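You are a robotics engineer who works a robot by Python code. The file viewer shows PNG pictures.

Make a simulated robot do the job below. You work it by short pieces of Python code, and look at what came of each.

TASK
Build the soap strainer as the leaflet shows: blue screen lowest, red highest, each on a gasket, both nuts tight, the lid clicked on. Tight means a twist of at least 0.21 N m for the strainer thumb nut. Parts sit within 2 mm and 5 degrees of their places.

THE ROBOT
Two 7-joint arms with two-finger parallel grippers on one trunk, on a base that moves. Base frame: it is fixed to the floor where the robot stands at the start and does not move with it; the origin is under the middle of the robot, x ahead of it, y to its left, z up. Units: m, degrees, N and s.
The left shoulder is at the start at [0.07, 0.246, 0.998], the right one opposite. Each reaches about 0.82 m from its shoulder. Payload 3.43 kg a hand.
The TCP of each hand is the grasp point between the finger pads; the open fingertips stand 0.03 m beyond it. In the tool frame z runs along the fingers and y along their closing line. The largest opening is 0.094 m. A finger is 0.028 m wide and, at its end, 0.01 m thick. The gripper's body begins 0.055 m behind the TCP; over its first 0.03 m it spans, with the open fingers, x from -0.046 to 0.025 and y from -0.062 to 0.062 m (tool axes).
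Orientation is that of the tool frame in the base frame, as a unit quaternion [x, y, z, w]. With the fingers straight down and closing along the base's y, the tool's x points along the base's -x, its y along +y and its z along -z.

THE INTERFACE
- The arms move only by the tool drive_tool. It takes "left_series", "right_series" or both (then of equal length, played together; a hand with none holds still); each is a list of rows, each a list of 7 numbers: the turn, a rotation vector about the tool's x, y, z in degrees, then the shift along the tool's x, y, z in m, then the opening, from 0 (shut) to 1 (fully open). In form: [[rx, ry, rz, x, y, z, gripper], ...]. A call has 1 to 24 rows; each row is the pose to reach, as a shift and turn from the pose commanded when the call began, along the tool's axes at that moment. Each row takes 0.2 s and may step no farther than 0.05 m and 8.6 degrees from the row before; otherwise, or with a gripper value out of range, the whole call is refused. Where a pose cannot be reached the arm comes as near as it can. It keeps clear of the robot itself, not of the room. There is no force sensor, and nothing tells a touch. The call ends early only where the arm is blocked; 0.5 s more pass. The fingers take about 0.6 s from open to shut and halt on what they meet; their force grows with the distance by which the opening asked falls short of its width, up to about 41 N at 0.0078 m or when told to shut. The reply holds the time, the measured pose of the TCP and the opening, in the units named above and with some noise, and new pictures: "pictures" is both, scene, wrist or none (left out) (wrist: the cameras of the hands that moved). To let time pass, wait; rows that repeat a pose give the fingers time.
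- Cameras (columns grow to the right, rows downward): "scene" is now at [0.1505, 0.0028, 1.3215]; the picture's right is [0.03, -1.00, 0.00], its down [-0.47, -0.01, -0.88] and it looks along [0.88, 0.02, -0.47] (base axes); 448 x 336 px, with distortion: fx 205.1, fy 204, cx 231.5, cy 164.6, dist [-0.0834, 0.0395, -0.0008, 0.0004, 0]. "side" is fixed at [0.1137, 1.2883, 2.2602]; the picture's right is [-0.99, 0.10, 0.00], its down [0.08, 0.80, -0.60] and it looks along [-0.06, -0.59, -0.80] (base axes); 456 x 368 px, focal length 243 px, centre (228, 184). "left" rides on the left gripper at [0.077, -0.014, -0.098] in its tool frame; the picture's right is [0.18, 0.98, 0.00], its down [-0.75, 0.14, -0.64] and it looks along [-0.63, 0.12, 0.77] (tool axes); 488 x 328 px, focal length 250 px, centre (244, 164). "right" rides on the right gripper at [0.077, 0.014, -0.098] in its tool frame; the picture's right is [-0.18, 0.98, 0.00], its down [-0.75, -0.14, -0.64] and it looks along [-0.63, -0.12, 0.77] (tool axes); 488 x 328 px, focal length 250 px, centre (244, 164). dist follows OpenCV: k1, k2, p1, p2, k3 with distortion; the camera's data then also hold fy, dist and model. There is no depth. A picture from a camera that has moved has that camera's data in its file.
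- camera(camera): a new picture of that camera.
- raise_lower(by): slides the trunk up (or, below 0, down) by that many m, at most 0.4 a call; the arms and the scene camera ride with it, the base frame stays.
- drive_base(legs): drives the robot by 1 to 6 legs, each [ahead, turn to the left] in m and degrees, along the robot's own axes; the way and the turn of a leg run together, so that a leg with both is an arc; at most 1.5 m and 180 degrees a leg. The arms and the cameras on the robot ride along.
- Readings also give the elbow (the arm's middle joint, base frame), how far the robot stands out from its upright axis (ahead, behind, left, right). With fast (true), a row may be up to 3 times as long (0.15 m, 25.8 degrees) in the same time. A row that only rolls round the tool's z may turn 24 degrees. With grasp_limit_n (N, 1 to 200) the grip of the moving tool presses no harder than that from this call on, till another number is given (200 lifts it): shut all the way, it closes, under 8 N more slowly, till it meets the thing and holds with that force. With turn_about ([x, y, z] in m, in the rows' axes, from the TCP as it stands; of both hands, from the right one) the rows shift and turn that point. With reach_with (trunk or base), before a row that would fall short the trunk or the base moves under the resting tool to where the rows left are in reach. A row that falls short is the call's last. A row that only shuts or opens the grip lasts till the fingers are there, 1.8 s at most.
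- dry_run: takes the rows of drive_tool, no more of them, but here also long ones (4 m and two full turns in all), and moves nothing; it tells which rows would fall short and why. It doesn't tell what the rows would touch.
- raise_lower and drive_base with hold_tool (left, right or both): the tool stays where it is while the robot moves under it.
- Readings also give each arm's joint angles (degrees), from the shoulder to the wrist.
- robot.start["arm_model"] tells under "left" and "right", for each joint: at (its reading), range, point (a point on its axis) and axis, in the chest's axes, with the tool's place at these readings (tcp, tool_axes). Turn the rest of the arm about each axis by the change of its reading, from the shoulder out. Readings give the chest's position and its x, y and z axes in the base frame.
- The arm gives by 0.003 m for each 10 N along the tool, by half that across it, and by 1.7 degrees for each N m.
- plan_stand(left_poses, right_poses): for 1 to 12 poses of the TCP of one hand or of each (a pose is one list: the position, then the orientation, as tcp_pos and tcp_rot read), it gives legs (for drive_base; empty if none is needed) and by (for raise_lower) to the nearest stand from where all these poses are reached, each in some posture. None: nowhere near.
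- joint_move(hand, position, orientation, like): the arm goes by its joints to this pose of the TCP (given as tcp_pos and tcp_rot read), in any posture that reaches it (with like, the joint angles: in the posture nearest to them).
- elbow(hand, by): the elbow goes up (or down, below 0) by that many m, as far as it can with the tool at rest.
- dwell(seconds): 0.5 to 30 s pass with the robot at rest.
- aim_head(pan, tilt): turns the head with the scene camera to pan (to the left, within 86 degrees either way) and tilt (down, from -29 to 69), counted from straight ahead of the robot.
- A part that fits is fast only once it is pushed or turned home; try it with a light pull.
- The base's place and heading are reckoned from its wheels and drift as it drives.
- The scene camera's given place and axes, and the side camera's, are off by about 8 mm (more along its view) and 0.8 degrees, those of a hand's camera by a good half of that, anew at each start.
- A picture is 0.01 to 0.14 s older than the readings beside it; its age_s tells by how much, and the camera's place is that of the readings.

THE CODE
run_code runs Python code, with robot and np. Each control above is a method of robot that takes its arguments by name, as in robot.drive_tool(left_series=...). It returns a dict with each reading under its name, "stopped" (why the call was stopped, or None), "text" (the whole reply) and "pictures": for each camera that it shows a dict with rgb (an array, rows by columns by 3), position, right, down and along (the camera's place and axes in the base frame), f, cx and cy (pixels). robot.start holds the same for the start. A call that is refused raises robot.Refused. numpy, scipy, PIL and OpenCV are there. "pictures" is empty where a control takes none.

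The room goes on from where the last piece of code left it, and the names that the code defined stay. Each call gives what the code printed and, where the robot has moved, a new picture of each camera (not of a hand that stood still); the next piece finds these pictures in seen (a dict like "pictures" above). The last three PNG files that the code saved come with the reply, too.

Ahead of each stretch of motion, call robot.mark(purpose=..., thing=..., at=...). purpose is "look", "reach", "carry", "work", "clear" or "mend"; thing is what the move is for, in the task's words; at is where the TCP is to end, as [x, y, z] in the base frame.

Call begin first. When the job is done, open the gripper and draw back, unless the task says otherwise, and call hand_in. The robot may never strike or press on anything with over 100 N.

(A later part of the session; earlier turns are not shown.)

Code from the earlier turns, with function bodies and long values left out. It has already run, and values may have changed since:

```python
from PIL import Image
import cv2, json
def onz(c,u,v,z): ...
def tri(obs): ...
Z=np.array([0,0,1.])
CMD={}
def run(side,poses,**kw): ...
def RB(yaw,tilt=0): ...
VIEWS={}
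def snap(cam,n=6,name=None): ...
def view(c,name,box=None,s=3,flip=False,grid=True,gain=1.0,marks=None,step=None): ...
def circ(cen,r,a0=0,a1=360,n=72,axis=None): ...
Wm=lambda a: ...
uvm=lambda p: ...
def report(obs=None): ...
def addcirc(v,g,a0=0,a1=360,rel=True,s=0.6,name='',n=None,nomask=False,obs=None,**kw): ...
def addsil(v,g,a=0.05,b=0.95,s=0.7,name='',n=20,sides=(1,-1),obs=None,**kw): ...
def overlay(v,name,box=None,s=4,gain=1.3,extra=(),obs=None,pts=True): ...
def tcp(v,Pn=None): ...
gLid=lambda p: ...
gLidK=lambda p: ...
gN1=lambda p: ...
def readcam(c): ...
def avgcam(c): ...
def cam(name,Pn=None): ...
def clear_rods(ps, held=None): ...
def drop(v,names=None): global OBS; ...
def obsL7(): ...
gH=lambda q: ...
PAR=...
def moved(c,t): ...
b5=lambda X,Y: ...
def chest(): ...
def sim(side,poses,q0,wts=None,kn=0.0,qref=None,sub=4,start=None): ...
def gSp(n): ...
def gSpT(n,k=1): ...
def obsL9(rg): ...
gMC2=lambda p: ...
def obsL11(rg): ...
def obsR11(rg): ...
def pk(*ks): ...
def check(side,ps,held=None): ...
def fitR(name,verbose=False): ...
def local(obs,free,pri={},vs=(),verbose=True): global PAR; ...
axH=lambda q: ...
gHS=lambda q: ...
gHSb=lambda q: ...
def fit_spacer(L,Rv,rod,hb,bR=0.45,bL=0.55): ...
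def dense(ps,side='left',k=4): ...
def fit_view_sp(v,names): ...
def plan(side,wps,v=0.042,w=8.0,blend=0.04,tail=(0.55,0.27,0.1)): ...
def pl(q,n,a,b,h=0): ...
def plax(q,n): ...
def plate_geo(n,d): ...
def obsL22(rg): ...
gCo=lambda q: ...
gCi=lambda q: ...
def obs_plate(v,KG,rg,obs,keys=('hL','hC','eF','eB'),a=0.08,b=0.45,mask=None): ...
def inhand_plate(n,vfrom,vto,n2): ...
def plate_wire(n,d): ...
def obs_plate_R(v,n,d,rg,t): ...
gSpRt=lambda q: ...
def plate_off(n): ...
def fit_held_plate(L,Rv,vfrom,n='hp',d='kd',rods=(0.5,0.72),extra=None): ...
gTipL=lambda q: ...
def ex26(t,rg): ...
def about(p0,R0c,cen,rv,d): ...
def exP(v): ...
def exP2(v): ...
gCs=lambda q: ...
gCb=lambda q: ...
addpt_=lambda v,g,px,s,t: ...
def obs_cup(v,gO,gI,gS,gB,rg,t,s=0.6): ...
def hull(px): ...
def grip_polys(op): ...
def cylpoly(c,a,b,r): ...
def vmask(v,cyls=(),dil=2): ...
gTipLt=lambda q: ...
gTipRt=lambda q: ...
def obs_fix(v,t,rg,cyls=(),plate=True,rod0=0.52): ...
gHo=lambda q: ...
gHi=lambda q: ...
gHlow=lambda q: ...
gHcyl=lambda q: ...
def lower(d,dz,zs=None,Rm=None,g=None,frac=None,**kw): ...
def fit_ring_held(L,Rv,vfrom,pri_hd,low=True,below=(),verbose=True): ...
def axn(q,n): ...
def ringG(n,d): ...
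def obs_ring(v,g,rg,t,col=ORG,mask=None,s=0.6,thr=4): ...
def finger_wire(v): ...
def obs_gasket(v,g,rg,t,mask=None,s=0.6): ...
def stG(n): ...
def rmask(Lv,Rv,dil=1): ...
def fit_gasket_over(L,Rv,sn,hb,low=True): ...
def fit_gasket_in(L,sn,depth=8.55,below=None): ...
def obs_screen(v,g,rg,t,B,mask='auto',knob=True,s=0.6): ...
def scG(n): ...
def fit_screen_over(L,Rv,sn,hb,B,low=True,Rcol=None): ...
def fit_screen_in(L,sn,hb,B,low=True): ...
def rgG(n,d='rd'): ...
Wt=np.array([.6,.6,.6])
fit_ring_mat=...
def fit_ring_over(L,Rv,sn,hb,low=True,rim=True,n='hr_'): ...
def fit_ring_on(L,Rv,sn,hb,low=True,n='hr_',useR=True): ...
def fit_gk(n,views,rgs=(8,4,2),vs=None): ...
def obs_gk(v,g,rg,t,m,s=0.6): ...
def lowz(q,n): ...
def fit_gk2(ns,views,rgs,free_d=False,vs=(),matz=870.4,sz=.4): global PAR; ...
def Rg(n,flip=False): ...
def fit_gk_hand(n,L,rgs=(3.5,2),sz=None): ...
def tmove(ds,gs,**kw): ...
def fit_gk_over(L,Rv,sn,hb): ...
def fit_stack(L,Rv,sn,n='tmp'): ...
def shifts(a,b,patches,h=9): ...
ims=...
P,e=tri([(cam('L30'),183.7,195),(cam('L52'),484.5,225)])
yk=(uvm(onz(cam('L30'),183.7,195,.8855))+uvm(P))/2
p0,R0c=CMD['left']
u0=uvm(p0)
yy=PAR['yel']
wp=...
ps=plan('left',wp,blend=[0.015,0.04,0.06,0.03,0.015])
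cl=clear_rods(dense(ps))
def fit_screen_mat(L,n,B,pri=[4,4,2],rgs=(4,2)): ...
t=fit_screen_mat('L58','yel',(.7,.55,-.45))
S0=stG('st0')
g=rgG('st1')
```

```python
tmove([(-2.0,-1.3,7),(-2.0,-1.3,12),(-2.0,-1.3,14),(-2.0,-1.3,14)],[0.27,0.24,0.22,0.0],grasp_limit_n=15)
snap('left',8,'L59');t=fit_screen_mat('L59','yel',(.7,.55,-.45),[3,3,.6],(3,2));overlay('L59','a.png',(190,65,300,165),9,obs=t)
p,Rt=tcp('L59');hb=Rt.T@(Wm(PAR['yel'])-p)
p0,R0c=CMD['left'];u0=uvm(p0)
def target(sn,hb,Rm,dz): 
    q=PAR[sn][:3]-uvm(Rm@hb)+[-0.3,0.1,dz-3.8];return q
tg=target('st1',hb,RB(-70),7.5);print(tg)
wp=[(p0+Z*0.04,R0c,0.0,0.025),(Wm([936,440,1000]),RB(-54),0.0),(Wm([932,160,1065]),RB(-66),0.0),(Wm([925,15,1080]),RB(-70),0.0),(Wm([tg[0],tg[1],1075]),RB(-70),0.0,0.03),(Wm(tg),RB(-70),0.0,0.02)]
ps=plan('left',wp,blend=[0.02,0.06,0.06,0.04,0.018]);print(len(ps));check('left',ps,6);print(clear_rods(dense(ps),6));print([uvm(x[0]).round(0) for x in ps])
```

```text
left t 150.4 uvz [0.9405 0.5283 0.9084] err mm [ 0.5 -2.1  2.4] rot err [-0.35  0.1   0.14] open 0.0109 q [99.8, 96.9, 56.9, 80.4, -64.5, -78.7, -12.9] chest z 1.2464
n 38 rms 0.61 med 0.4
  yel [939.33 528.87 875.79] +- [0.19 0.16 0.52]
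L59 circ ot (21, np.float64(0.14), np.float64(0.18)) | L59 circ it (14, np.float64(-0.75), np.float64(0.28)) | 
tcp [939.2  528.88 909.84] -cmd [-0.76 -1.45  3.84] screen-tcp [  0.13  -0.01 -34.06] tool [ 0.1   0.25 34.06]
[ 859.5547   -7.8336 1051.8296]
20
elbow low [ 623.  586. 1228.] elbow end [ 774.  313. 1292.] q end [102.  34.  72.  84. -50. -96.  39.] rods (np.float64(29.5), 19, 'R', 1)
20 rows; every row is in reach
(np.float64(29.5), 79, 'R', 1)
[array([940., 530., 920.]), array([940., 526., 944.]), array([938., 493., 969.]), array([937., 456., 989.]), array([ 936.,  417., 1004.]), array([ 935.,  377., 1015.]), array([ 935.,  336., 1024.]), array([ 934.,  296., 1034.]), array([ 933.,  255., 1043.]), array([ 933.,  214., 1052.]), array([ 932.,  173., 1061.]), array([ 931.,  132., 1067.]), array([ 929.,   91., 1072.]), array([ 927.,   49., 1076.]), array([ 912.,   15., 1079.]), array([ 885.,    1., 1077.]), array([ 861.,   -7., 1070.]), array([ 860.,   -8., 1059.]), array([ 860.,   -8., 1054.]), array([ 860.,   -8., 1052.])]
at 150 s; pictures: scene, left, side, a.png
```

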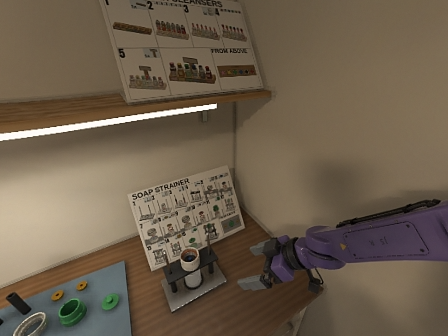

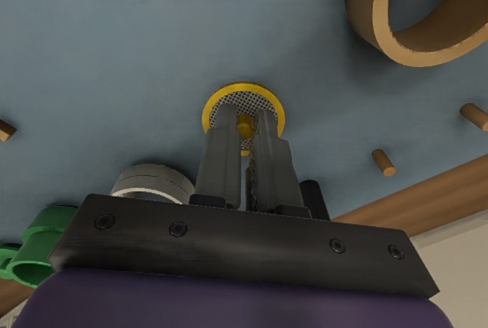

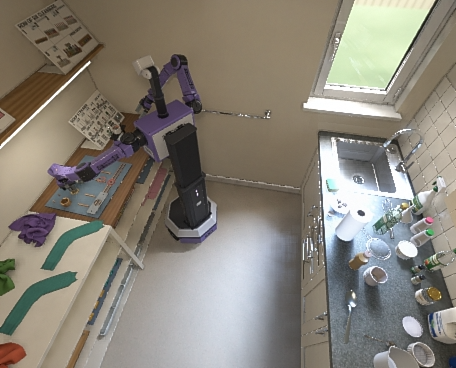

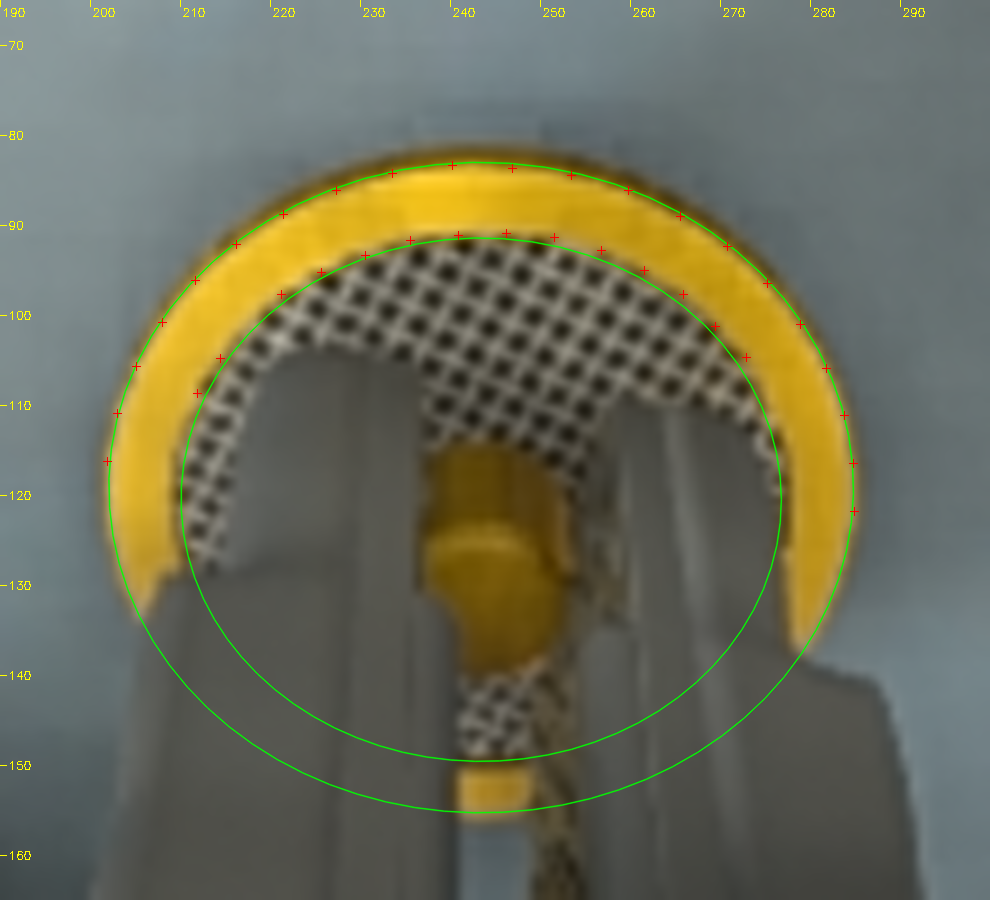

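```python
robot.mark(purpose='carry',thing='yellow screen onto the second gasket',at=list(ps[-1][0]+Wm([0,0,-12])))
run('left',ps);snap('left',8,'L60');snap('right',8,'R60');fitR('R60')
def fit_screen_over2(L,Rv,sn,hb,B,BR=None,inside=False):
    SG=stG(sn);S0=stG('st0');p,Rt=tcp(L);PAR['hs']=np.r_[uvm(p+Rt@hb),0,0];h0=PAR['hs'].copy();s0=PAR[sn].copy();g=scG('hs');B=np.array(B,float);BR=B if BR is None else np.array(BR)
    for rg in(3,2,1.6):
        t=[];obs_fix(L,t,max(rg,2),[(Wm(PAR[sn])-Z*(PAR[sn][2]-971)/1000,Wm(PAR[sn])+Z*.012,.0305)]);m=vmask(L,dil=1)
        addcirc(L,SG['i'],-55,55,rng=rg,mask=m,obs=t,name='i',col=(0,.3,.9))
        addcirc(L,S0['low'],-65,65,rng=rg,mask=m,obs=t,name='low',col=-Wt)
        addcirc(L,g['it'],-90,90,rng=rg,mask=m,obs=t,name='it',col=B,n=24,s=.9)
        mr=rmask(L,Rv);addsil(Rv,SG['cyl'],0.1,0.8,rng=min(rg,2),obs=t,name='cyl',n=8,thr=2)
        if not inside:
            addcirc(L,g['ot'],55,110,rng=min(rg,2),mask=m,obs=t,name='ot',col=-B,n=8,s=.9);addcirc(L,g['ot'],-110,-55,rng=min(rg,2),mask=m,obs=t,name='ot',col=-B,n=8,s=.9)
            addcirc(Rv,g['ob'],-85,85,rng=rg,mask=mr,obs=t,name='Rob',col=-BR,n=20,s=1);addcirc(Rv,g['ot'],95,265,rng=rg,mask=mr,obs=t,name='Rot',col=-BR,n=20,s=1)
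        local(t,['hs',sn],{'hs':(h0,[2,2,1,10,10]),sn:(s0,[.3,.3,.3])},vs=[L],verbose=rg<1.8)
    report(t);p,Rt=tcp(L)
    print('\nscreen - rim',(PAR['hs'][:3]-PAR[sn]).round(2),'in hand',(Rt.T@(Wm(PAR['hs'][:3])-p)*1000).round(2),'tcp-rim',(uvm(p)-PAR[sn]).round(2),'err',uvm(p-CMD['left'][0]).round(2));return t
t=fit_screen_over2('L60','R60','st1',hb,(.6,.4,-.7),(.3,.1,-.9))
overlay('L60','a.png',(180,35,310,175),7,obs=t);overlay('R60','b.png',(205,80,285,145),12,obs=t,pts=False)
```

```text
left t 154.8 uvz [ 0.8591 -0.0097  1.055 ] err mm [-0.4 -1.8  3.2] rot err [-0.16 -0.17  0.22] open 0.0107 q [101.0, 33.9, 75.0, 84.7, -50.1, -98.5, 41.0] chest z 1.2447
n 196 rms 0.66 med 0.33
  hs [ 859.86   -8.71 1018.47   -1.07   -6.57] +- [ 0.21  0.22  0.37  9.32 11.65]
  st1 [ 859.85   -8.52 1013.96] +- [0.19 0.18 0.31]
  dL60 [ 0.2  -0.23  0.24 -0.04 -0.07  0.25] +- [0.26 0.23 0.25 0.06 0.08 0.12]
L60 circ tipL (16, np.float64(-0.06), np.float64(0.38)) | L60 sil rodL (14, np.float64(0.11), np.float64(0.49)) | L60 sil rodL (8, np.float64(-0.45), np.float64(0.03)) | L60 line eF (21, np.float64(0.03), np.float64(0.73)) | L60 line eB (10, np.float64(0.18), np.float64(0.04)) | L60 line eR (12, np.float64(0.0), np.float64(0.1)) | L60 line right (5, np.float64(-0.65), np.float64(0.11)) | L60 circ i (13, np.float64(-0.05), np.float64(0.19)) | L60 circ low (16, np.float64(0.1), np.float64(0.1)) | L60 circ it (19, np.float64(-0.07), np.float64(0.62)) | R60 sil cyl (7, np.float64(0.07), np.float64(0.43)) | R60 sil cyl (8, np.float64(0.39), np.float64(0.43)) | L60 circ ot (4, np.float64(-0.28), np.float64(0.24)) | L60 circ ot (6, np.float64(-0.17), np.float64(0.22)) | R60 circ Rob (20, np.float64(-0.26), np.float64(0.24)) | R60 circ Rot (3, np.float64(0.29), np.float64(0.52)) | 
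screen - rim [ 0.01 -0.19  4.51] in hand [-0.48  0.4  37.25] tcp-rim [-0.73  0.19 41.76] err [-0.44 -0.49  3.89]
at 155 s; pictures: scene, left, side, a.png, b.png
```

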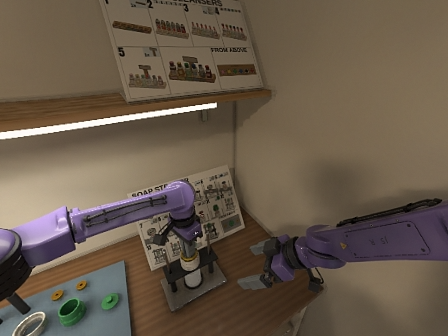

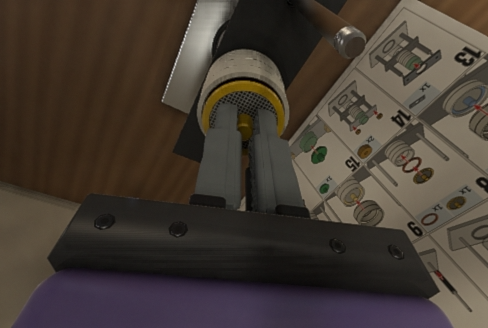

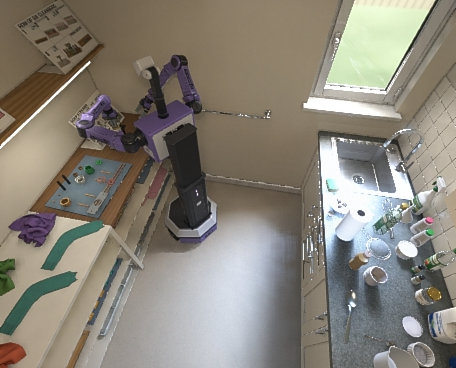

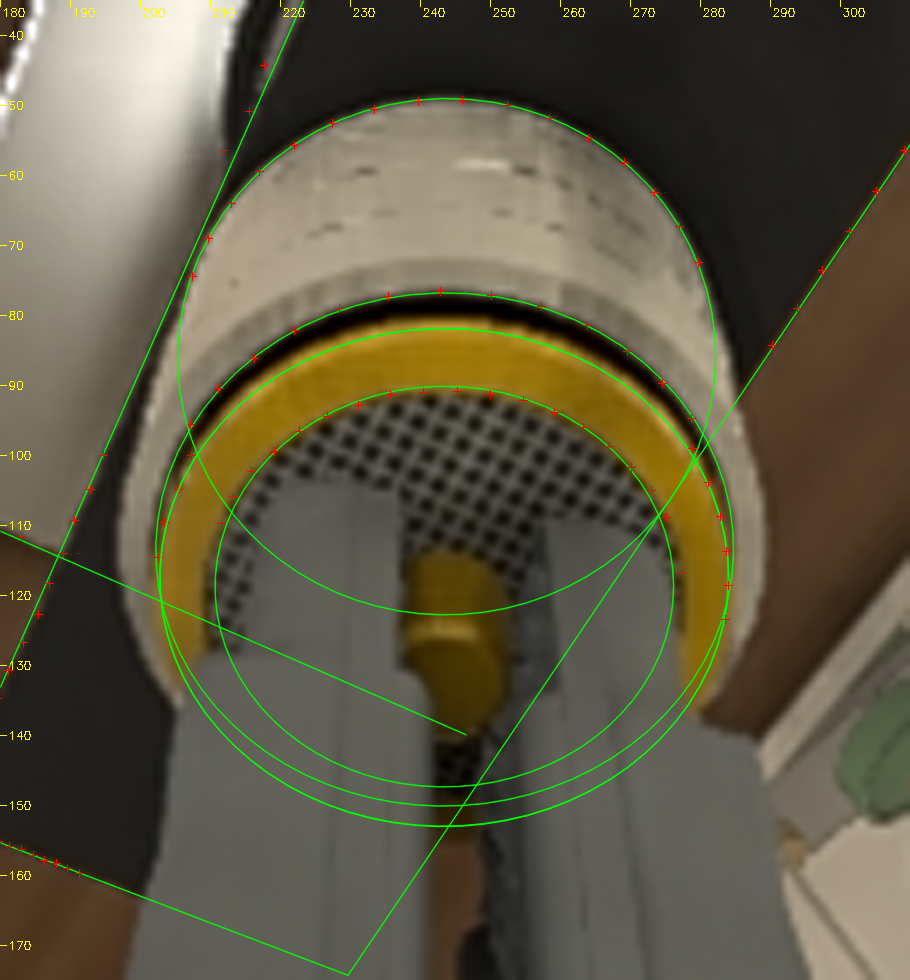

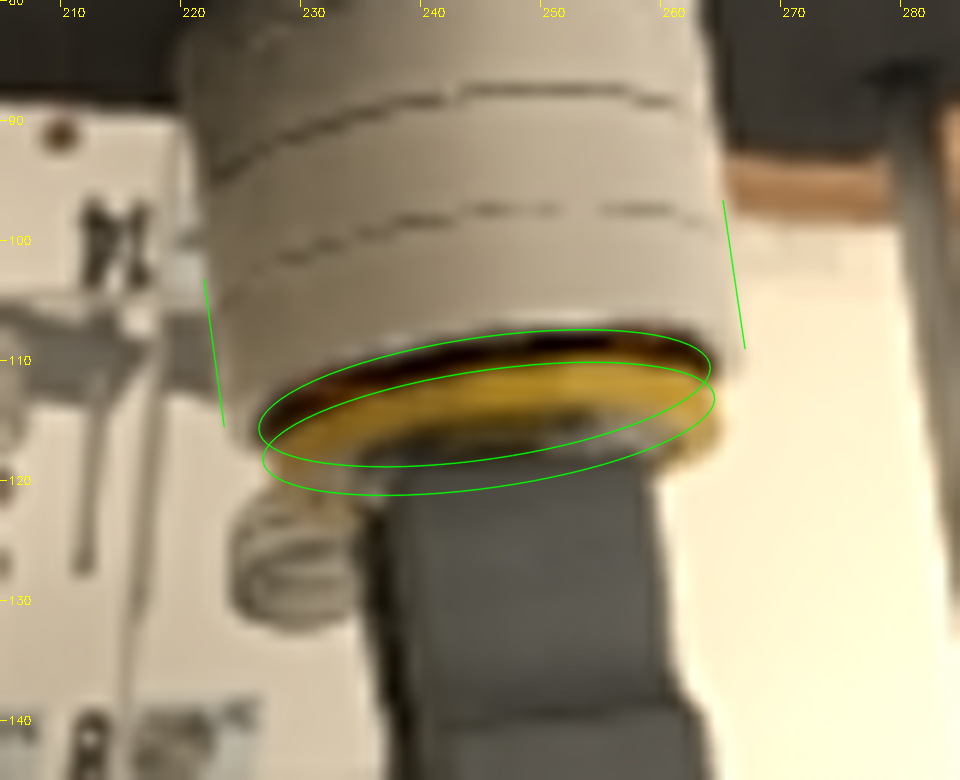

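```python
PAR['st1']=np.array([859.9,-8.1,1014.15])
t=fit_screen_over2('L60','R60','st1',hb,(.6,.4,-.7),(.8,.55,-.2))
overlay('L60','a.png',(180,35,310,175),7,obs=t);overlay('R60','b.png',(205,80,285,145),12,obs=t,pts=False)
```

```text
n 191 rms 0.57 med 0.33
  hs [ 859.17   -7.87 1021.62    4.49    0.27] +- [ 0.21  0.21  0.34 10.24  9.4 ]
  st1 [ 859.8    -8.54 1014.05] +- [0.17 0.17 0.3 ]
  dL60 [ 0.12 -0.13  0.13 -0.03 -0.04  0.25] +- [0.24 0.22 0.24 0.06 0.07 0.12]
L60 circ tipL (16, np.float64(-0.08), np.float64(0.43)) | L60 sil rodL (14, np.float64(0.1), np.float64(0.48)) | L60 sil rodL (8, np.float64(-0.47), np.float64(0.04)) | L60 line eF (21, np.float64(0.04), np.float64(0.75)) | L60 line eB (10, np.float64(0.14), np.float64(0.04)) | L60 line eR (12, np.float64(0.07), np.float64(0.1)) | L60 line right (5, np.float64(-0.63), np.float64(0.11)) | L60 circ i (13, np.float64(-0.04), np.float64(0.17)) | L60 circ low (16, np.float64(0.1), np.float64(0.1)) | L60 circ it (17, np.float64(-0.12), np.float64(0.32)) | R60 sil cyl (7, np.float64(0.07), np.float64(0.43)) | R60 sil cyl (8, np.float64(0.4), np.float64(0.43)) | L60 circ ot (4, np.float64(0.22), np.float64(0.26)) | L60 circ ot (6, np.float64(0.22), np.float64(0.38)) | R60 circ Rob (18, np.float64(0.1), np.float64(0.28)) | R60 circ Rot (2, np.float64(0.05), np.float64(0.95)) | 
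screen - rim [-0.63  0.68  7.57] in hand [ 0.52  0.07 34.24] tcp-rim [-0.72  0.22 41.82] err [-0.47 -0.49  4.03]
at 155 s; pictures: a.png, b.png
```

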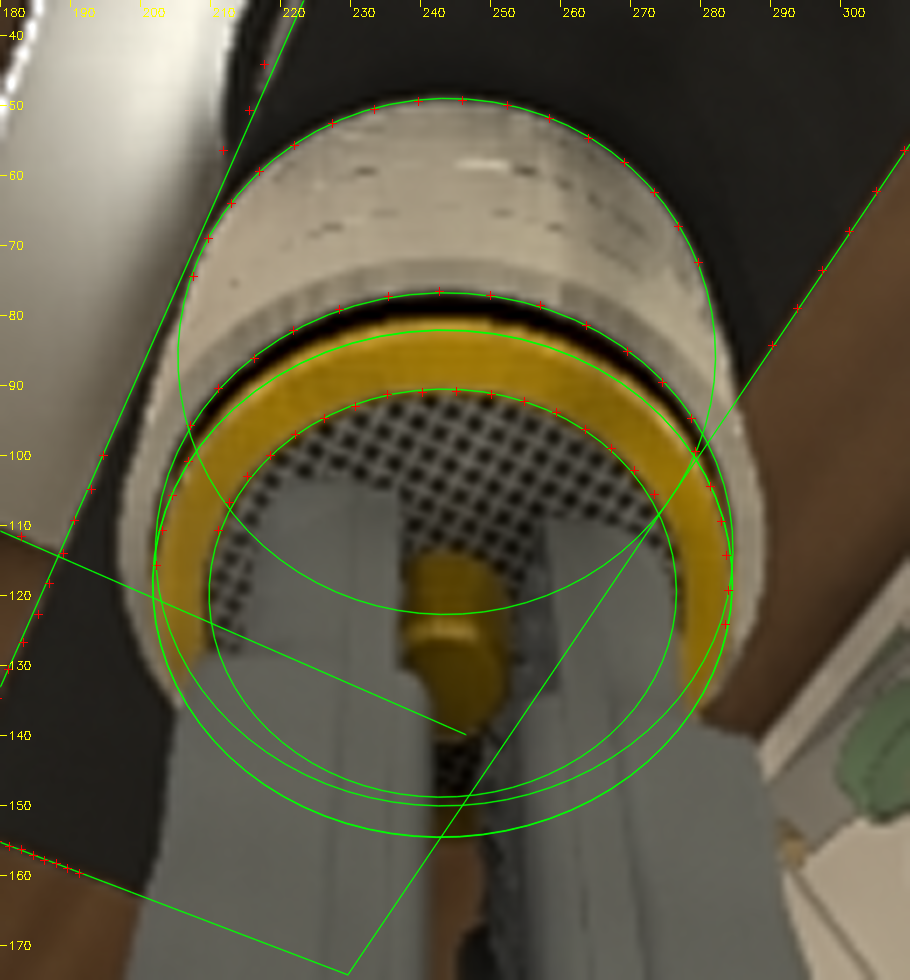

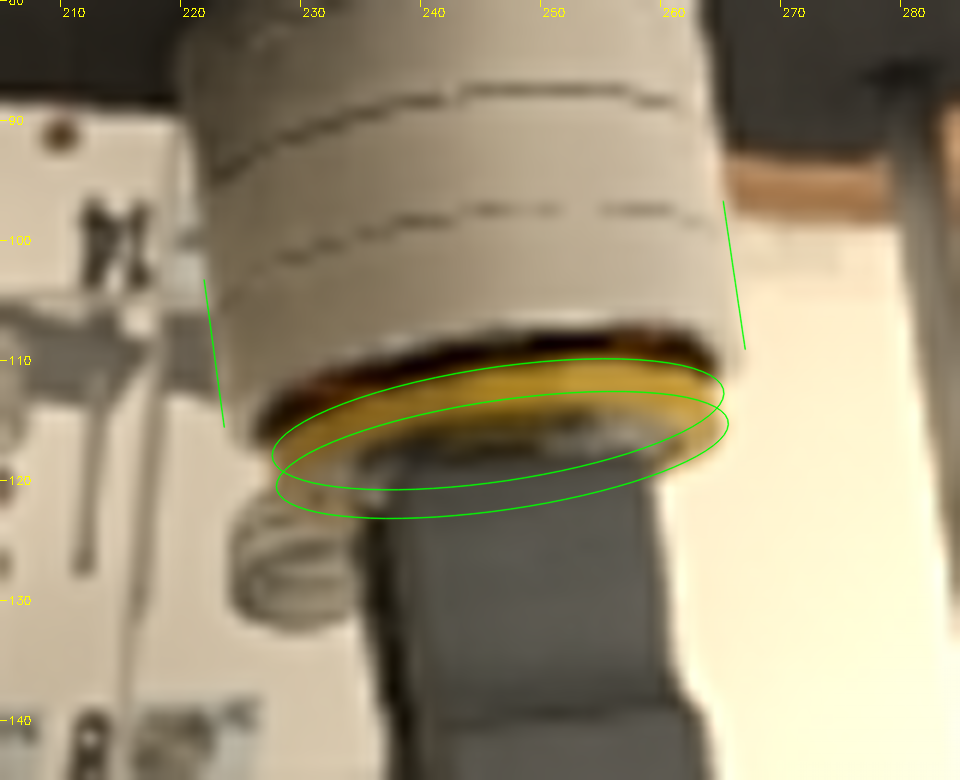

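```python
hb=np.array([0.4,0.1,34.1])/1000
lower([0.45,-0.3],11.8,[2,5,8,10.5])
snap('left',8,'L61');snap('right',8,'R61');fitR('R61')
t=fit_screen_over2('L61','R61','st1',hb,(.6,.4,-.7),inside=True)
overlay('L61','a.png',(180,35,310,175),7,obs=t);overlay('R61','b.png',(205,80,285,145),12,obs=t,pts=False,extra=[circ(Wm(PAR['hs'][:3]),.0255)])
```

```text
left t 156.1 uvz [ 0.8602 -0.0095  1.0447] err mm [ 0.1 -1.4  4.7] rot err [-0.16 -0.17  0.22] open 0.0108 q [100.0, 33.7, 74.5, 84.5, -51.4, -97.0, 40.3] chest z 1.2447
n 164 rms 0.55 med 0.28
  hs [ 859.33   -7.61 1011.59    1.18   -0.65] +- [ 0.32  0.41  0.99 10.06  9.99]
  st1 [ 859.62   -8.59 1013.93] +- [0.18 0.15 0.3 ]
  dL61 [-0.15 -0.64  1.31 -0.   -0.1   0.17] +- [0.27 0.2  0.25 0.06 0.09 0.11]
L61 circ tipL (16, np.float64(0.05), np.float64(0.24)) | L61 sil rodL (16, np.float64(-0.11), np.float64(0.29)) | L61 sil rodL (10, np.float64(-0.32), np.float64(0.46)) | L61 line eF (20, np.float64(-0.06), np.float64(0.61)) | L61 line eB (10, np.float64(0.17), np.float64(0.04)) | L61 line eR (12, np.float64(0.12), np.float64(0.09)) | L61 line right (5, np.float64(-0.56), np.float64(0.09)) | L61 circ i (13, np.float64(-0.09), np.float64(0.16)) | L61 circ low (16, np.float64(0.14), np.float64(0.12)) | L61 circ it (17, np.float64(-0.02), np.float64(0.47)) | R61 sil cyl (7, np.float64(0.15), np.float64(0.47)) | R61 sil cyl (8, np.float64(0.2), np.float64(0.37)) | 
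screen - rim [-0.29  0.98 -2.33] in hand [ 1.18 -0.04 32.44] tcp-rim [-0.   -0.05 30.12] err [-0.39 -0.5   4.01]
at 156 s; pictures: scene, left, side, a.png, b.png
```

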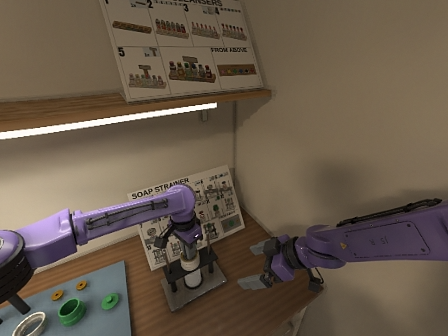

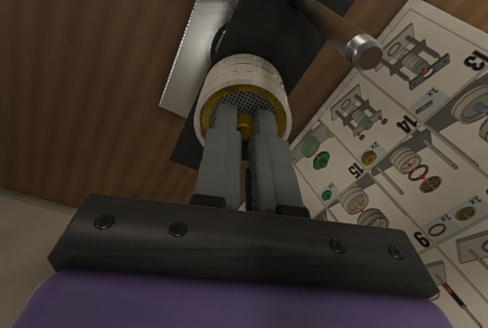

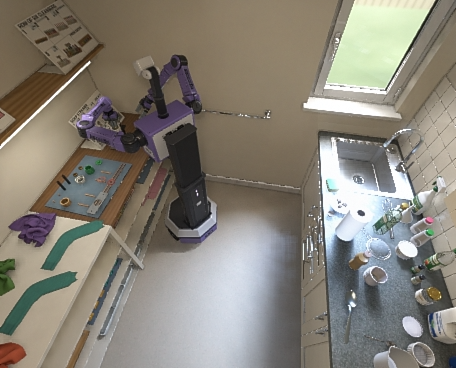

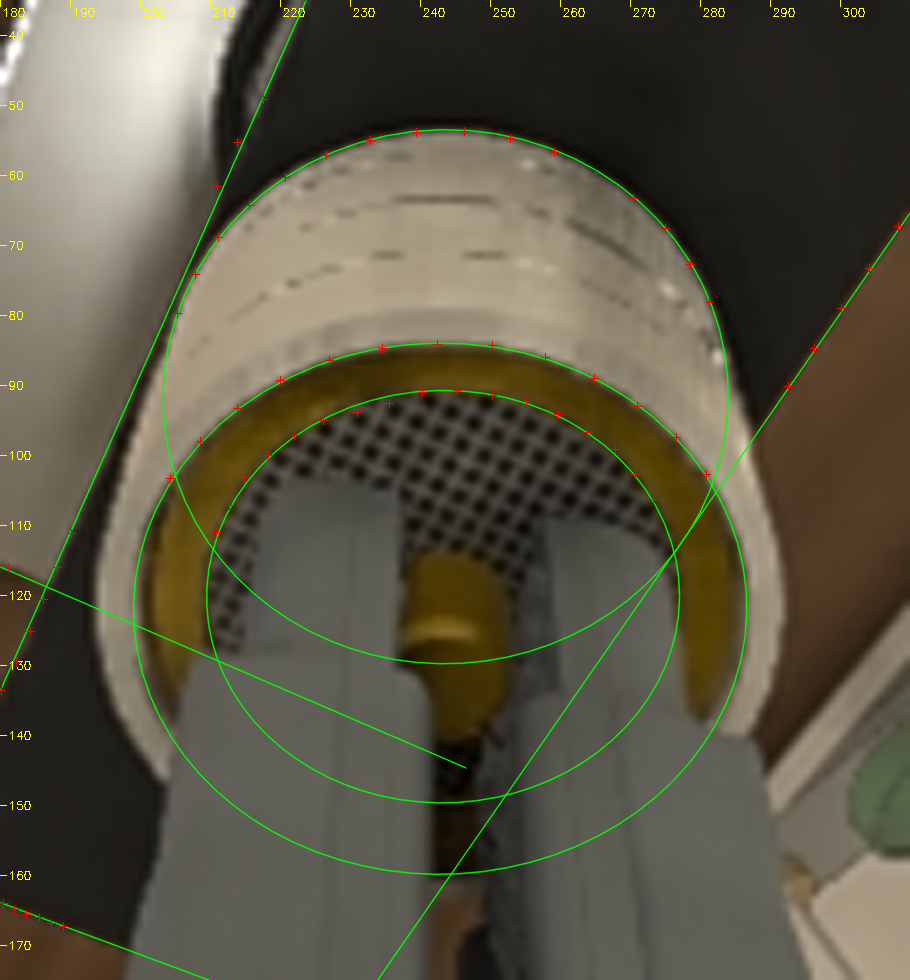

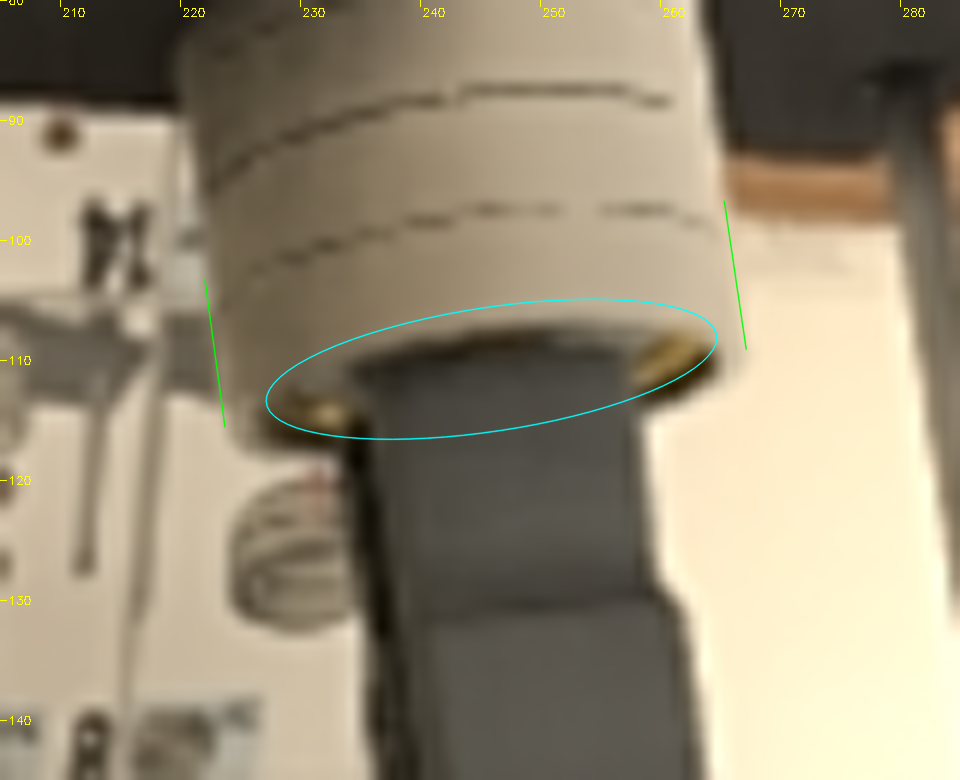

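```python
p0,R0c=CMD['left'];p1=p0+Wm([0,0,-1.0])
run('left',[(p1,R0c,0.0),(p1,R0c,0.2)])
snap('left',8,'L62');view(VIEWS['L62'],'a.png',(180,35,310,175),7,gain=1.5)
PAR['r2']=np.array([948,440,900.3]);g=rgG('r2')
print(uvm(onz(cam('L52'),428.5,230,.9003)),uvm(onz(cam('L58'),111,190,.9003)))
for rg in(5,3,1.8):
    t=[]
    for v in('L52','L58','L59'):
        m=vmask(v)
        addcirc(v,g['o'],-180,180,rng=rg,mask=m,obs=t,name='o',col=-Wt,n=40,thr=10);addcirc(v,g['i'],-180,180,rng=rg,mask=m,obs=t,name='i',col=Wt,n=40,thr=10)
        addcirc(v,g['low'],-70,70,rng=rg,mask=m,obs=t,name='low',col=(-.8,-.5,0),n=16)
    local(t,['r2'],{'r2':([948,440,900.3],[8,8,.5])},vs=['L52','L58','L59'],verbose=rg<2)
report(t);overlay('L58','b.png',(90,135,200,215),8,obs=t)
```

```text
left t 156.7 uvz [ 0.8595 -0.0098  1.0426] err mm [-0.5 -1.7  3.6] rot err [-0.24 -0.25  0.22] open 0.0187 q [99.9, 33.7, 74.4, 84.5, -51.6, -96.8, 40.3] chest z 1.2447
[931.9405 465.5165 900.3   ] [915.5521 429.3305 900.3   ]
n 102 rms 0.45 med 0.2
  r2 [944.35 439.03 900.43] +- [0.43 0.55 0.39]
  dL52 [ 0.18  0.12 -0.08 -0.01  0.02  0.  ] +- [0.53 0.42 0.53 0.08 0.09 0.09]
  dL58 [-0.08  0.23  0.08 -0.03 -0.   -0.  ] +- [0.46 0.43 0.53 0.09 0.08 0.09]
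  dL59 [-0.07 -0.44  0.21  0.01 -0.    0.01] +- [0.45 0.45 0.56 0.09 0.09 0.09]
L52 circ o (9, np.float64(-0.03), np.float64(0.15)) | L52 circ i (9, np.float64(0.04), np.float64(0.3)) | L52 circ low (6, np.float64(-0.07), np.float64(0.15)) | L58 circ o (10, np.float64(-0.01), np.float64(0.17)) | L58 circ i (10, np.float64(0.28), np.float64(0.47)) | L58 circ low (8, np.float64(-0.21), np.float64(0.15)) | L59 circ o (10, np.float64(0.13), np.float64(0.1)) | L59 circ i (8, np.float64(0.05), np.float64(0.11)) | L59 circ low (11, np.float64(-0.2), np.float64(0.31)) |
at 157 s; pictures: scene, left, side, a.png, b.png
```

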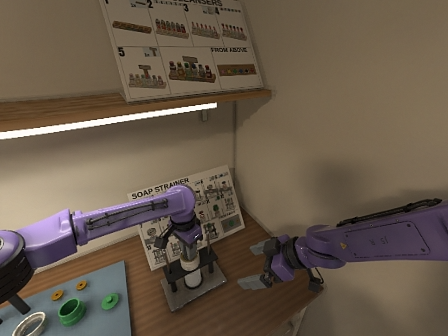

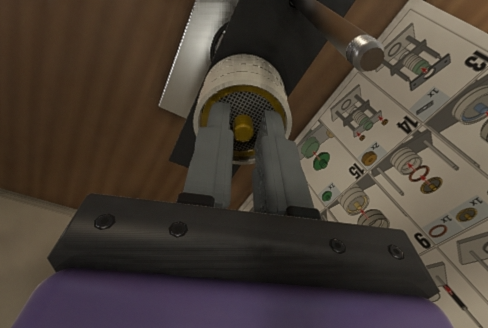

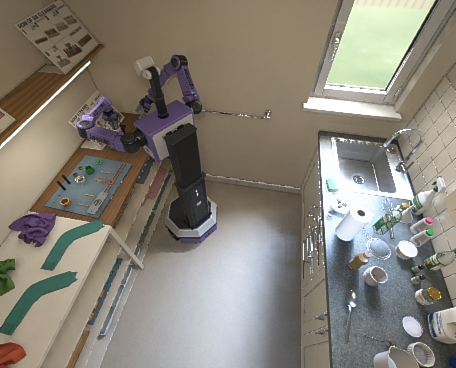

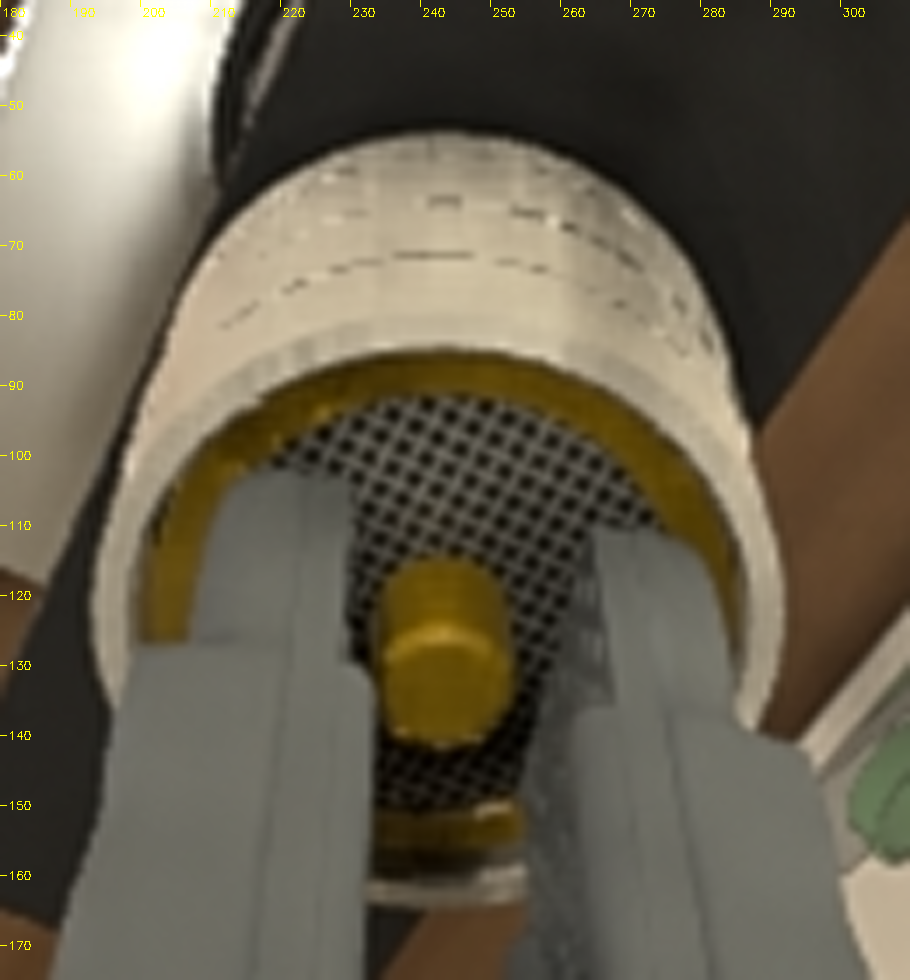

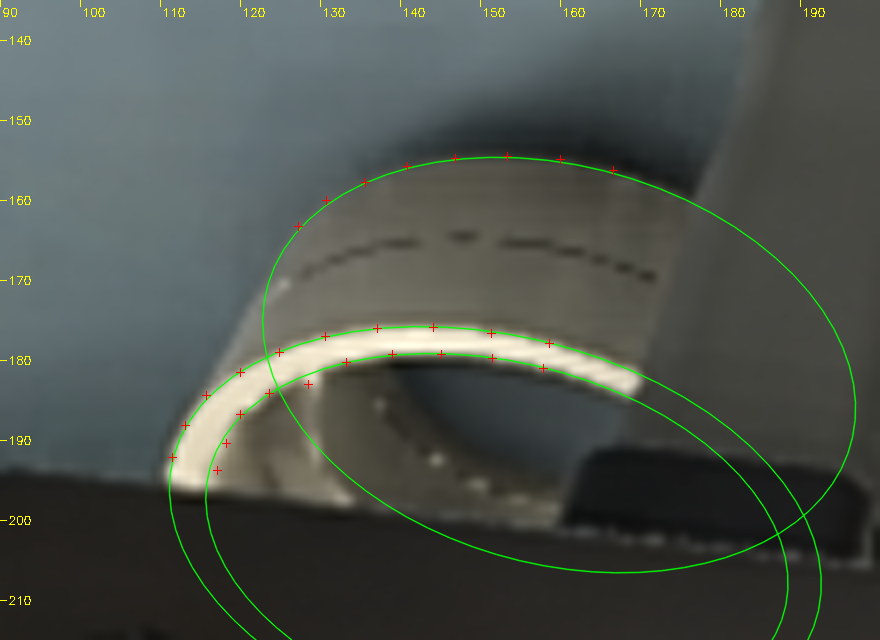

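```python
p0,R0c=CMD['left'];u0=uvm(p0);rr=PAR['r2']
wp=[(Wm([u0[0],u0[1],1052]),RB(-70),0.2,0.02),(Wm([u0[0],u0[1],1075]),RB(-70),0.22,0.035),(Wm([925,15,1082]),RB(-70),0.3),(Wm([932,160,1065]),RB(-70),0.5),(Wm([rr[0],rr[1]-25,995]),RB(-70),0.8),(Wm([rr[0]+1.2,rr[1]+1.5,965]),RB(-70),0.8),(Wm([rr[0]+1.2,rr[1]+1.5,935]),RB(-70),0.8,0.025)]
ps=plan('left',wp,blend=[0.004,0.018,0.04,0.06,0.03,0.015]);print(len(ps));check('left',ps);cl=clear_rods(dense(ps));print(cl);print([uvm(x[0]).round(0) for x in ps[:6]])
if cl[0]>12:
    robot.mark(purpose='reach',thing='second white ring',at=list(Wm([rr[0],rr[1],915])))
    run('left',ps);snap('left',8,'L63');snap('right',8,'R63');fitR('R63')
    t=fit_ring_mat('L63','r2');overlay('L63','a.png',(170,40,320,180),6,obs=t)
    overlay('R63','b.png',(205,80,285,145),12,obs=[],extra=[circ(Wm(PAR['st1']),.02945),circ(Wm(PAR['st1']-[0,0,5]),.0255),circ(Wm(PAR['st1']+[0,0,5.7]),.0059)])
```

```text
18
elbow low [ 655.  567. 1234.] elbow end [ 655.  567. 1234.] q end [ 94.  92.  67.  89. -66. -84. -17.] rods (np.float64(27.2), 0, 'R', 1)
18 rows; every row is in reach
(np.float64(21.3), 0, 'R', 1)
[array([ 860.,   -8., 1049.]), array([ 870.,   -5., 1076.]), array([ 906.,   10., 1080.]), array([ 926.,   43., 1079.]), array([ 928.,   82., 1074.]), array([ 930.,  121., 1069.])]
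left t 160.7 uvz [0.9444 0.4389 0.9371] err mm [-1.1 -1.6  2.1] rot err [ 0.   -0.16  0.05] open 0.0753 q [99.1, 92.7, 62.6, 90.3, -66.1, -85.0, -15.9] chest z 1.2423
n 96 rms 0.92 med 0.74
  r2 [944.47 439.02 900.03] +- [0.1  0.13 0.32]
L63 circ o (40, np.float64(-0.33), np.float64(0.27)) | L63 circ i (39, np.float64(0.49), np.float64(0.54)) | L63 circ low (14, np.float64(0.04), np.float64(0.35)) | 
tcp [944.13 440.15 938.07] -cmd [-1.42 -0.38  3.07] ring-tcp [  0.34  -1.13 -38.05] tool [-1.17 -0.16 38.05]
at 161 s; pictures: scene, left, side, a.png, b.png
```

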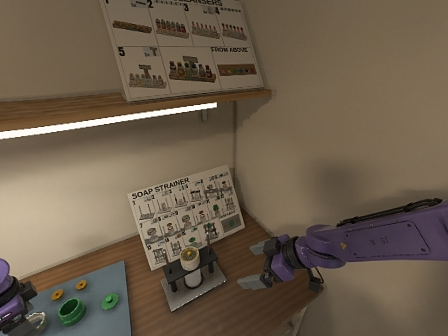

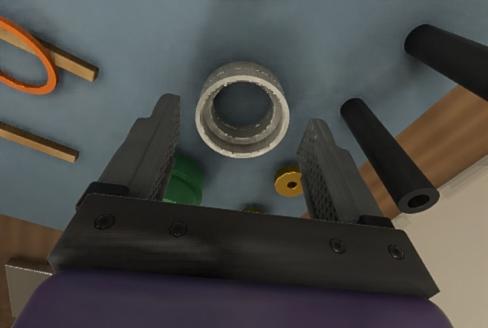

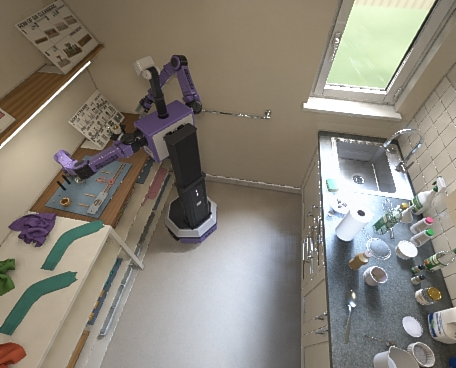

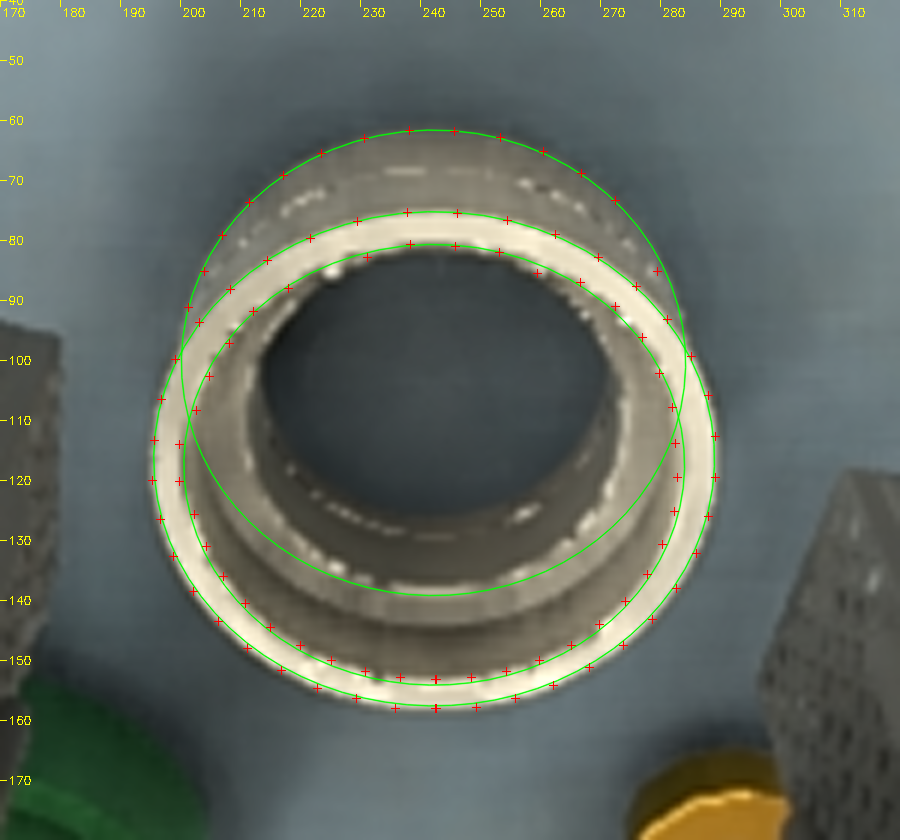

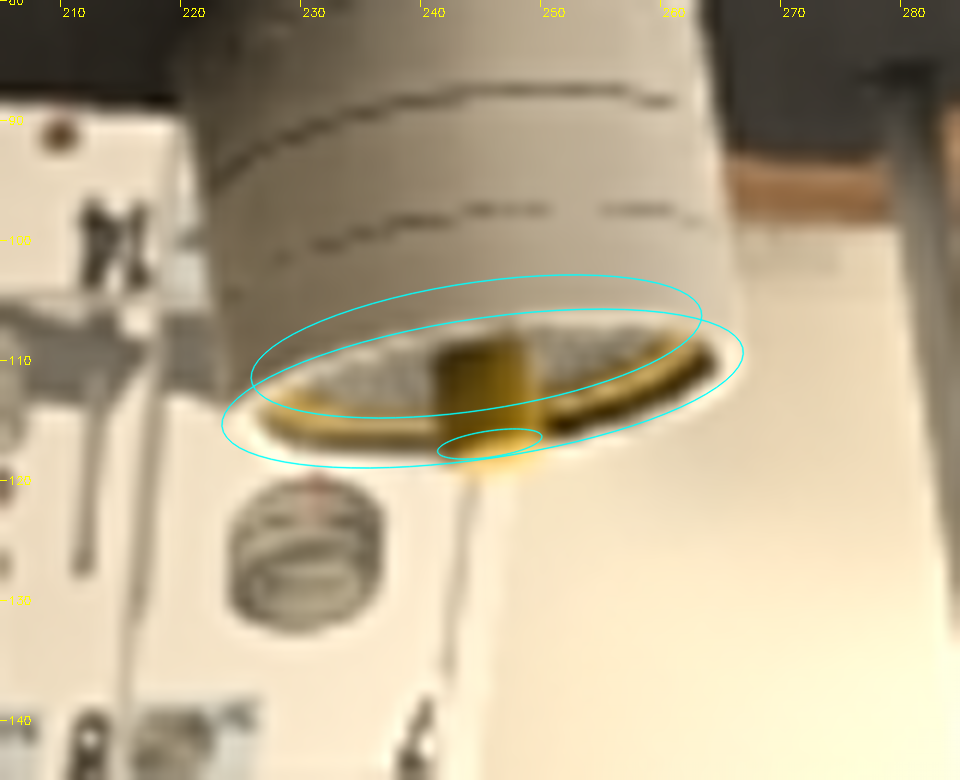

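```python
tmove([(-1.0,-0.4,11),(-1.0,-0.4,20),(-1.0,-0.4,22.6),(-1.0,-0.4,22.6)],[0.77,0.73,0.70,0.0],grasp_limit_n=20)
snap('left',8,'L64');t=fit_ring_mat('L64','r2',[2,2,.5]);overlay('L64','a.png',(170,60,320,200),6,obs=t)
p,Rt=tcp('L64');hb=Rt.T@(Wm(PAR['r2'])-p)
PAR['st1']=np.array([859.7,-8.4,1014.1])
p0,R0c=CMD['left'];tg=target('st1',hb,RB(-70),35);print(tg)
wp=[(p0+Z*0.04,R0c,0.0,0.025),(Wm([938,350,1010]),RB(-70),0.0),(Wm([938,160,1080]),RB(-70),0.0),(Wm([932,10,1092]),RB(-70),0.0),(Wm([tg[0],tg[1],1090]),RB(-70),0.0,0.03),(Wm(tg),RB(-70),0.0,0.02)]
ps=plan('left',wp,blend=[0.02,0.06,0.06,0.04,0.018]);print(len(ps));check('left',ps,29.5);print(clear_rods(dense(ps),29.5));print([uvm(x[0]).round(0) for x in ps])
```

```text
left t 162.3 uvz [0.946  0.4382 0.9132] err mm [ 0.5 -1.2  0.8] rot err [ 0.   -0.16  0.05] open 0.0578 q [97.4, 90.6, 60.1, 88.3, -66.8, -79.8, -18.0] chest z 1.2423
n 73 rms 0.95 med 0.68
  r2 [945.46 439.51 899.16] +- [0.12 0.15 0.34]
L64 circ o (25, np.float64(-0.38), np.float64(0.38)) | L64 circ i (31, np.float64(0.58), np.float64(0.38)) | L64 circ low (14, np.float64(-0.16), np.float64(0.11)) | 
tcp [945.14 439.32 914.31] -cmd [-0.38 -0.14  1.91] ring-tcp [  0.32   0.19 -15.15] tool [ 0.06  0.35 15.15]
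[ 859.0941   -8.4737 1060.4509]
19
elbow low [ 657.  566. 1231.] elbow end [ 772.  312. 1298.] q end [105.  33.  71.  84. -47. -97.  39.] rods (np.float64(25.7), 11, 'L', 6)
19 rows; every row is in reach
(np.float64(25.4), 48, 'L', 6)
[array([946., 439., 926.]), array([945., 436., 949.]), array([943., 406., 974.]), array([940., 371., 995.]), array([ 938.,  335., 1014.]), array([ 938.,  298., 1029.]), array([ 938.,  260., 1043.]), array([ 938.,  221., 1057.]), array([ 938.,  183., 1070.]), array([ 937.,  144., 1079.]), array([ 936.,  103., 1085.]), array([ 934.,   63., 1088.]), array([ 928.,   24., 1091.]), array([ 904.,    4., 1091.]), array([ 877.,   -4., 1090.]), array([ 859.,   -8., 1078.]), array([ 859.,   -8., 1068.]), array([ 859.,   -8., 1062.]), array([ 859.,   -8., 1060.])]
at 162 s; pictures: scene, left, side, a.png
```

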